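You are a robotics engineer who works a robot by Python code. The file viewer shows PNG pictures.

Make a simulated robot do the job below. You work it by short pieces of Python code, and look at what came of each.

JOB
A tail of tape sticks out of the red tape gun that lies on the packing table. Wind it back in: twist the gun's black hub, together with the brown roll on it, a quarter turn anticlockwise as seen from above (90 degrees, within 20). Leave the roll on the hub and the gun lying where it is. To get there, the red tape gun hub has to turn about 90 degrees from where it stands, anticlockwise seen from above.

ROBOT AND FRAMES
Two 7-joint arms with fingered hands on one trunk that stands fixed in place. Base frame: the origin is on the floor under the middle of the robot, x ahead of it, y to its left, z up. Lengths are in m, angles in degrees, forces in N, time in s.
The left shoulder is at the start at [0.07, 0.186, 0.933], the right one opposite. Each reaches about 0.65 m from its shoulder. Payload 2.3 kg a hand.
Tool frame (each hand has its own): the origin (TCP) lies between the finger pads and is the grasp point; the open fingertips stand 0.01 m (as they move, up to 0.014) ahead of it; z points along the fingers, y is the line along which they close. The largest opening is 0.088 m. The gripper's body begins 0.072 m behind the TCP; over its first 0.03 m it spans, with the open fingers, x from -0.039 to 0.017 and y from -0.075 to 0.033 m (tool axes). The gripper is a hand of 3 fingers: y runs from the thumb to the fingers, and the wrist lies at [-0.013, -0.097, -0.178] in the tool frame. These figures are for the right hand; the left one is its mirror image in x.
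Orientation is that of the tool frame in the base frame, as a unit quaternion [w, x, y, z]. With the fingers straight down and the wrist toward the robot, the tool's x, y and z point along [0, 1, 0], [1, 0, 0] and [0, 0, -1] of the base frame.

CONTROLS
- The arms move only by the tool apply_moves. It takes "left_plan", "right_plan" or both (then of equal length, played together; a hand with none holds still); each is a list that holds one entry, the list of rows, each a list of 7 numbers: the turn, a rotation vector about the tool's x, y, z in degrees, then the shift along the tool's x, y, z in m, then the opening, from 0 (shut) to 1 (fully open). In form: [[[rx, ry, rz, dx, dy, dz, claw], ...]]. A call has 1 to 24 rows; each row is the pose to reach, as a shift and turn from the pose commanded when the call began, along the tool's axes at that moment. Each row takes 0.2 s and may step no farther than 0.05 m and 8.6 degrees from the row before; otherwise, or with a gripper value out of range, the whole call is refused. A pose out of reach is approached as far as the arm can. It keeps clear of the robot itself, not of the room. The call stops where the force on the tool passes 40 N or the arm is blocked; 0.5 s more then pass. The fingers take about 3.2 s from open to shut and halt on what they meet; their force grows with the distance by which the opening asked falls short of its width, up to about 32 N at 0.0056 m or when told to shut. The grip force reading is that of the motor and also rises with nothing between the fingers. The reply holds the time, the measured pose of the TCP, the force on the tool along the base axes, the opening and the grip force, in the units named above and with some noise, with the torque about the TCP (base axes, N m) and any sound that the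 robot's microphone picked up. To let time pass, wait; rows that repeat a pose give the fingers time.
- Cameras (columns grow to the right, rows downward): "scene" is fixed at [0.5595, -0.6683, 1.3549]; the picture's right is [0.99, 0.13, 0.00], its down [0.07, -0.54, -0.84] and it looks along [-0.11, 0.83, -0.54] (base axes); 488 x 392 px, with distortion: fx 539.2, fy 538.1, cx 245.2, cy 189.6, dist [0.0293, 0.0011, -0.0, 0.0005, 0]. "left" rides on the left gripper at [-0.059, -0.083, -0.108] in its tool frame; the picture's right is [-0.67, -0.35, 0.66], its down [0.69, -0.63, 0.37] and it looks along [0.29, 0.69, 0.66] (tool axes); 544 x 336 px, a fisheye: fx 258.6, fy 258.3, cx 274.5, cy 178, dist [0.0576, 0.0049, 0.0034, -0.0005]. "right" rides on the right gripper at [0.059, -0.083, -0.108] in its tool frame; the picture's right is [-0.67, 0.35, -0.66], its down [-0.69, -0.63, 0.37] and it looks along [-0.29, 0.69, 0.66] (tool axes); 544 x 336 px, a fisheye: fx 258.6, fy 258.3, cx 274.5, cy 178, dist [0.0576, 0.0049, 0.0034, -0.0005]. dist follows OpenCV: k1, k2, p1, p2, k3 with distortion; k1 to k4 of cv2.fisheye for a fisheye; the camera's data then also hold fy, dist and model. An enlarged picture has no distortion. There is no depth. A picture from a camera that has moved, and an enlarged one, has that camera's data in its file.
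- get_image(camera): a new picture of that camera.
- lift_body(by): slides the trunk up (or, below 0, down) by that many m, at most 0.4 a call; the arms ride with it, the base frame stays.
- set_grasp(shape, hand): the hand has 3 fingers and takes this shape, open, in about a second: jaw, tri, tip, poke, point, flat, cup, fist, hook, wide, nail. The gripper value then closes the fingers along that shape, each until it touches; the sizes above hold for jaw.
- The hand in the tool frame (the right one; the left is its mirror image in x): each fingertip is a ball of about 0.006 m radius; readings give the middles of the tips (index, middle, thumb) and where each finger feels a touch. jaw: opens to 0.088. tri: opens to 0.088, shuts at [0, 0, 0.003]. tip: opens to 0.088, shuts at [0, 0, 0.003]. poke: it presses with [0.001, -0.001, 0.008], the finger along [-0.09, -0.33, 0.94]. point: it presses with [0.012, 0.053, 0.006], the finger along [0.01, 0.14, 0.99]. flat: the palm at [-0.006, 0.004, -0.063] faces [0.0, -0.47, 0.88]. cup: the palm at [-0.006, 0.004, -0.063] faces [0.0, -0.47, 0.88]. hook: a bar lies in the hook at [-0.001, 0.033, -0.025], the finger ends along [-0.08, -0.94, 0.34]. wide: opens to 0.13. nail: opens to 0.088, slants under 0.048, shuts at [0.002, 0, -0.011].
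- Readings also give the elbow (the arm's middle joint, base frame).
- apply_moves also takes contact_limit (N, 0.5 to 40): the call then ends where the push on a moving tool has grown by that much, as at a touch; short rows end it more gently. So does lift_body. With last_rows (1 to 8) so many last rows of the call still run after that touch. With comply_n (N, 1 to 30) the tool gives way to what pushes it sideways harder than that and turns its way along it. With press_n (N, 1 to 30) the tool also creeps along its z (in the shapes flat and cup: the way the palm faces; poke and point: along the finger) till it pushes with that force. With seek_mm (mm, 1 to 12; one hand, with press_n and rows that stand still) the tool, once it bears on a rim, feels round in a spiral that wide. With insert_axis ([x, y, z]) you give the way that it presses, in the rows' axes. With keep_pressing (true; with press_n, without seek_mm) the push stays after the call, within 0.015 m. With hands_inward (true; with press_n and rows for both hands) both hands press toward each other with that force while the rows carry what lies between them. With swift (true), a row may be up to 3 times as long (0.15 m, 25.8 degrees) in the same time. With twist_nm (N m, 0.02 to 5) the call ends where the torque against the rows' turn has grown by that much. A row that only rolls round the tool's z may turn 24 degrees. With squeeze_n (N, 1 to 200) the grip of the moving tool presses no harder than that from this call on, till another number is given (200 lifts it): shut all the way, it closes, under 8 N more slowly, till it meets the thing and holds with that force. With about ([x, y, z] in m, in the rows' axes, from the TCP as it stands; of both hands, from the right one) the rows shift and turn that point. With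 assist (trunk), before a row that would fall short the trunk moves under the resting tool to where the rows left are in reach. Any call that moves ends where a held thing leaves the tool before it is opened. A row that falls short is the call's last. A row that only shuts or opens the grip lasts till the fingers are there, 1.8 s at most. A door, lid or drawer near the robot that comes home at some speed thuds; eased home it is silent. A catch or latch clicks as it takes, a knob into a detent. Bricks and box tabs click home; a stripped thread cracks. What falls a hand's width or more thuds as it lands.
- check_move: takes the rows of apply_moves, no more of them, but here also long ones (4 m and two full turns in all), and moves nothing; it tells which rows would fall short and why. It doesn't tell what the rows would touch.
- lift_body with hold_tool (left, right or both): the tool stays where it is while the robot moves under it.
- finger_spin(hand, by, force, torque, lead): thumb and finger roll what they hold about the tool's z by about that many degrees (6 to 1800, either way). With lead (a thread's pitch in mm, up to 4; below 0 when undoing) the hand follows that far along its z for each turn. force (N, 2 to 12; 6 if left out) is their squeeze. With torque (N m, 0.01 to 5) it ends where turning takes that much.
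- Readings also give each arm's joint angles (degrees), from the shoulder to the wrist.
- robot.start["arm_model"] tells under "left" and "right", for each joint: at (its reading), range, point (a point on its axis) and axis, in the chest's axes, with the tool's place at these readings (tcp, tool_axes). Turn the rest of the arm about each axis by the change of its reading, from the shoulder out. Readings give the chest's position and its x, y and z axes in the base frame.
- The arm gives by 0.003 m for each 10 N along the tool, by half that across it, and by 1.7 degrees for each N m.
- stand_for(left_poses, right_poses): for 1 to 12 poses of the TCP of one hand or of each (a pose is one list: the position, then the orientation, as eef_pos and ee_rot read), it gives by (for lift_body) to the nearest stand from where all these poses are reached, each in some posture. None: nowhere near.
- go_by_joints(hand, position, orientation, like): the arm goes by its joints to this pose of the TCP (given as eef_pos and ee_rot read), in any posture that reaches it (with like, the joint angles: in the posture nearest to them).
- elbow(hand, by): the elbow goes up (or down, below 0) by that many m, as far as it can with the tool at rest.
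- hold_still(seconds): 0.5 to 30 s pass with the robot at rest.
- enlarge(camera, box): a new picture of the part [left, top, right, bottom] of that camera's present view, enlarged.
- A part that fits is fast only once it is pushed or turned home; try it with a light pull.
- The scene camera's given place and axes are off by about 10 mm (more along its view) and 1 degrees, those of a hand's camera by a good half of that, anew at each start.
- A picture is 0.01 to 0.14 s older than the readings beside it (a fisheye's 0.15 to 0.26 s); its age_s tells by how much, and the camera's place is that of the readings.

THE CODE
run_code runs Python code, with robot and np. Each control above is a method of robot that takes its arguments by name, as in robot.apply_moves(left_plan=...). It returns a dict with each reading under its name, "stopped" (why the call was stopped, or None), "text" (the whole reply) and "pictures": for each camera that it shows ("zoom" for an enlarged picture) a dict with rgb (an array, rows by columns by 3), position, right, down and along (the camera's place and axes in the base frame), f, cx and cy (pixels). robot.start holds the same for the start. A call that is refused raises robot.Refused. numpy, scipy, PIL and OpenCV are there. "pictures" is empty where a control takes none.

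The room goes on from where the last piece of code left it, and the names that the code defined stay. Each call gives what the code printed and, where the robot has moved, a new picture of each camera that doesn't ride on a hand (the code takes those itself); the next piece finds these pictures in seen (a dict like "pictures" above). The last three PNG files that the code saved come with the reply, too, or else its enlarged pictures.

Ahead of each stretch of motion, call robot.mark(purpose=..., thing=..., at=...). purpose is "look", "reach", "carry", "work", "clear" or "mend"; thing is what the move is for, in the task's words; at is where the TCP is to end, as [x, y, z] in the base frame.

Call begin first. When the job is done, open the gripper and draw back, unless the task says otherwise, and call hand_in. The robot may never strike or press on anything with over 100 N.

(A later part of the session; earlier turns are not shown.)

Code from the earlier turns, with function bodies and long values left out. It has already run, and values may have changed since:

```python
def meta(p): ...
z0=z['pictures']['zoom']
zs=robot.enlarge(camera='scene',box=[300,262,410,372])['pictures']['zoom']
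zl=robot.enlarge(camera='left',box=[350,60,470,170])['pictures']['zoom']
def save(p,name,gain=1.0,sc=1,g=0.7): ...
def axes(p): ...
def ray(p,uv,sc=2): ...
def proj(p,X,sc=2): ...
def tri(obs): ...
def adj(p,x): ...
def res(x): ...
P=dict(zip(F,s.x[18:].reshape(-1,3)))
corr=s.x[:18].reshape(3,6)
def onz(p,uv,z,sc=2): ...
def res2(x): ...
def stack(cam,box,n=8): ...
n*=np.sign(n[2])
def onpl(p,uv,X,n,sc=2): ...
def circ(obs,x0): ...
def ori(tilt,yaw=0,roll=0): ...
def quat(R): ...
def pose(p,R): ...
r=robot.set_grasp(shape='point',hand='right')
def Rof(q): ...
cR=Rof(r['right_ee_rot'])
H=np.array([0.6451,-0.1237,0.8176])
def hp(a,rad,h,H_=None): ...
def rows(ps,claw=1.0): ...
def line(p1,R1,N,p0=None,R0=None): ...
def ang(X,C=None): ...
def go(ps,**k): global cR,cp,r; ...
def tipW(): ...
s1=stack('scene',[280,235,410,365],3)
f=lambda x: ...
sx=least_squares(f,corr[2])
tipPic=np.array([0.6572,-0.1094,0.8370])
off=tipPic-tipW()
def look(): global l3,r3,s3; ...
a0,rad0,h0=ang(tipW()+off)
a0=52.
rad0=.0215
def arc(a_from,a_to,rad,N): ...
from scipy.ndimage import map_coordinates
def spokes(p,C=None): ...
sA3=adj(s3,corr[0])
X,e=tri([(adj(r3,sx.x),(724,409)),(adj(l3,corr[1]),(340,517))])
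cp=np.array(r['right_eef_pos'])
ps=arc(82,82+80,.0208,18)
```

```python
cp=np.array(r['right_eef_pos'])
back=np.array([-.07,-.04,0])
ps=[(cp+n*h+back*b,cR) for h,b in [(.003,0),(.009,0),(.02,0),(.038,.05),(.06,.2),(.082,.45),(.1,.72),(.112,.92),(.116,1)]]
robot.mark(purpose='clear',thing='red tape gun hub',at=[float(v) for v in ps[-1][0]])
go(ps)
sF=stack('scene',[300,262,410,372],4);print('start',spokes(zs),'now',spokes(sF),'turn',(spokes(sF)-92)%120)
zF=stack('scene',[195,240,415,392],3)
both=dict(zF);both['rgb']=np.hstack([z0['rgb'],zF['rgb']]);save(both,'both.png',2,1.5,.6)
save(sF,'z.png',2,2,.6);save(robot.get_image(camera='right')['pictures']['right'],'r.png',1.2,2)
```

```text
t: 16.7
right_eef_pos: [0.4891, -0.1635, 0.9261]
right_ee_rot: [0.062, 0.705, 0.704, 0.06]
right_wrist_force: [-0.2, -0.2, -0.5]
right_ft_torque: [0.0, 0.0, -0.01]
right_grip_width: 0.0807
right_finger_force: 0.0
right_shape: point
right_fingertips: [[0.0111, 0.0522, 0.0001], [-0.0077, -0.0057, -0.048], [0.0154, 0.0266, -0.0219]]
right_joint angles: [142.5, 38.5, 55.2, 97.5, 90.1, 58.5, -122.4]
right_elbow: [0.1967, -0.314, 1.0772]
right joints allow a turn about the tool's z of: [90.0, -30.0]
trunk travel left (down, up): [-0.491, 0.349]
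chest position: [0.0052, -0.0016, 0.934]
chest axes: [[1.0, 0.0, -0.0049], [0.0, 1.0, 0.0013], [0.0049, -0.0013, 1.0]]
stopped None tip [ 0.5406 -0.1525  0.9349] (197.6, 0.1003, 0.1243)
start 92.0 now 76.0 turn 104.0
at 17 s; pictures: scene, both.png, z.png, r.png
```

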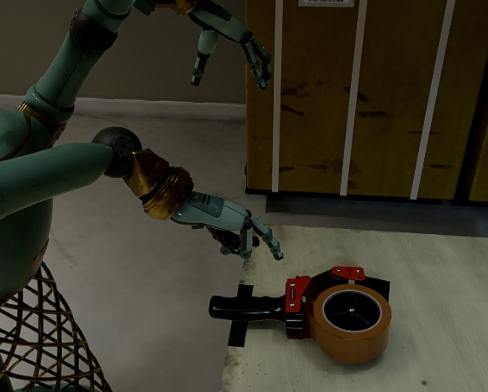

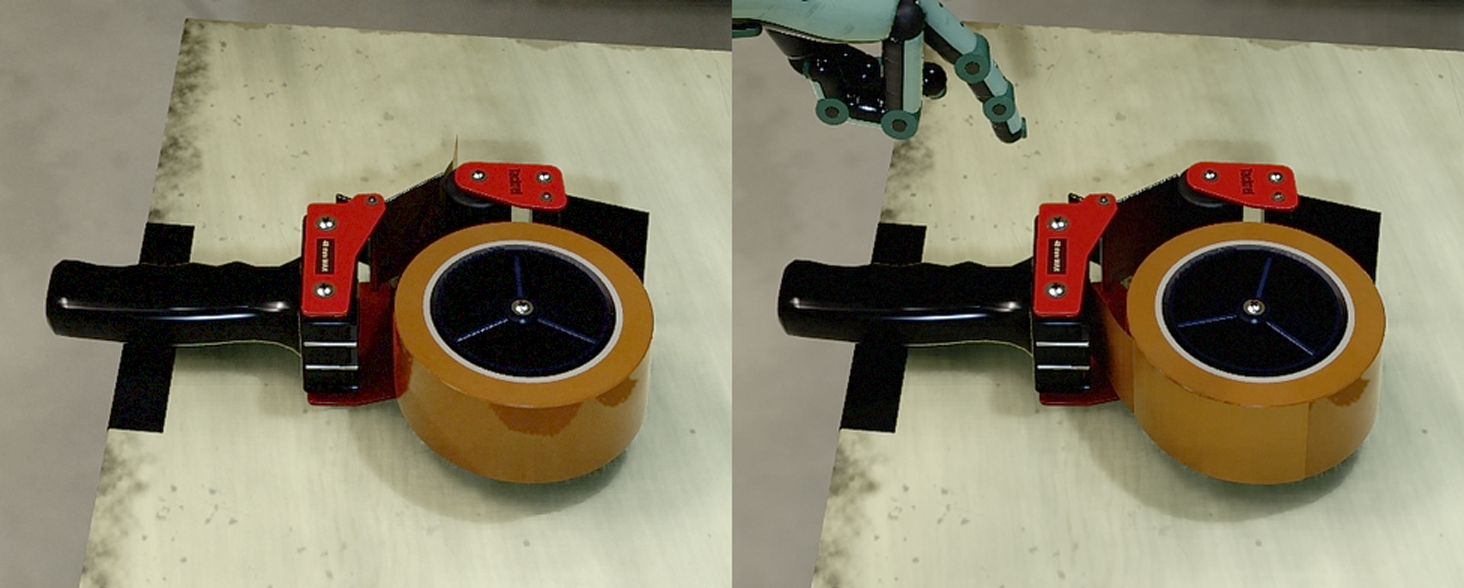

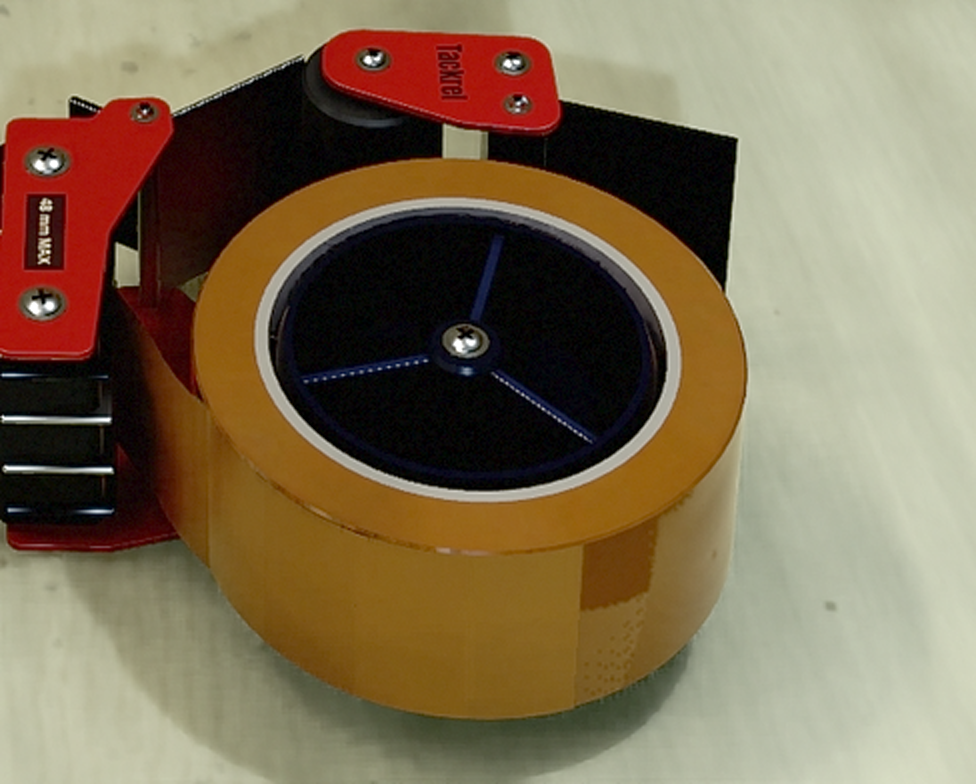

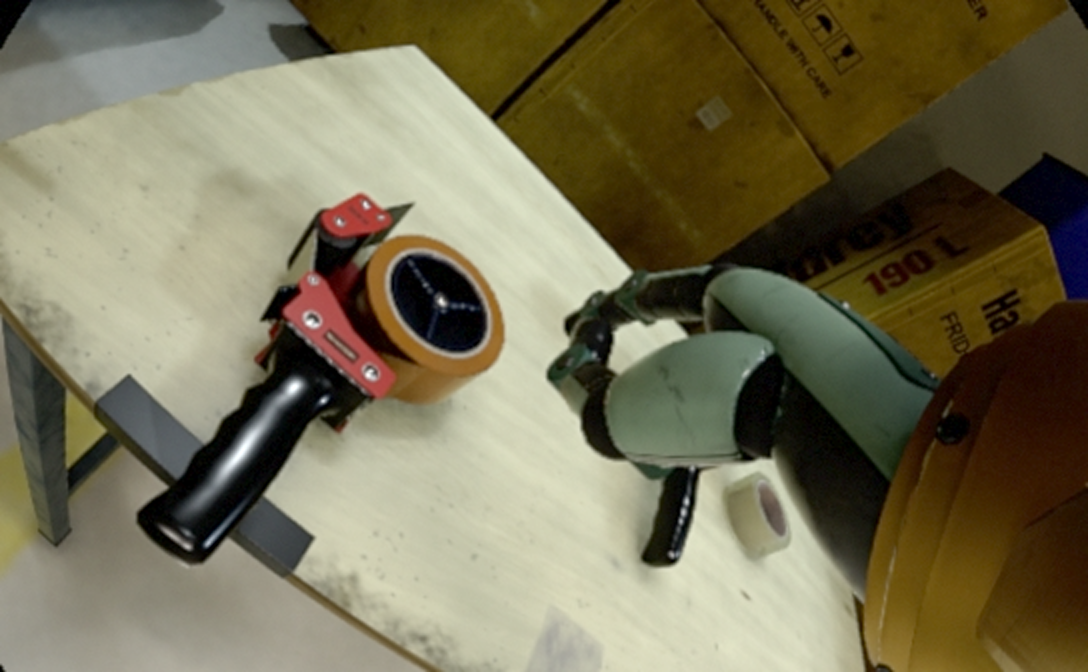

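```python
def spokes2(p,cr,hubuv):
    pa=adj(p,cr);C=onpl(pa,hubuv,P['hub'],n)+H-P['hub']
    im=p['rgb'].astype(float);b=np.clip(im[...,2],0,45)
    out=[]
    A=np.arange(0,360,.5);sc=[]
    for a in A:
        uv=proj(pa,np.array([hp(a,q,-.0017,C) for q in np.linspace(.014,.029,18)]),1);sc.append(map_coordinates(b,[uv[:,1],uv[:,0]],order=1).mean())
    sc=np.convolve(sc,np.ones(7)/7,'same')
    return np.array([A[k*240+np.argmax(sc[k*240:k*240+240])] for k in range(3)])
lF=stack('left',[350,60,470,170],4);save(lF,'l.png',1.5,2,.6)
for nm,a_,b_ in [('scene',spokes2(zs,corr[0],(466,340)),spokes2(stack('scene',[300,262,410,372],3),corr[0],(466,340))),('left',spokes2(zl,corr[1],(437,478)),spokes2(lF,corr[1],(437,477)))]:
    print(nm,a_,b_,((b_-a_)%120).mean())
```

```text
scene [ 91.5 213.  330.5] [ 76.  197.  314.5] 104.16666666666667
left [ 93.5 211.  332. ] [ 76.5 196.5 314.5] 103.66666666666667
at 17 s; pictures: l.png
```

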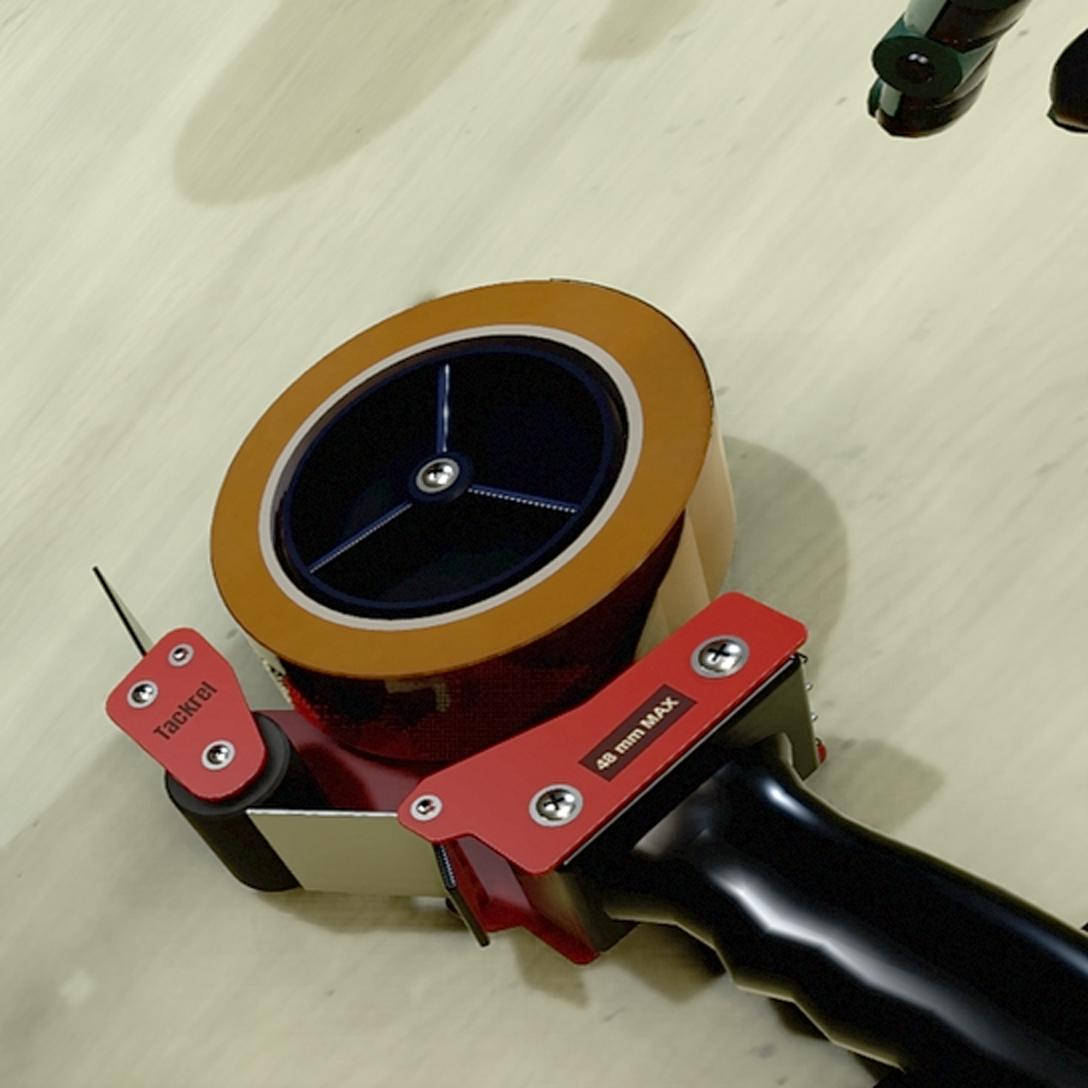

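Request:
hand_in()

```text
Handed in.
```

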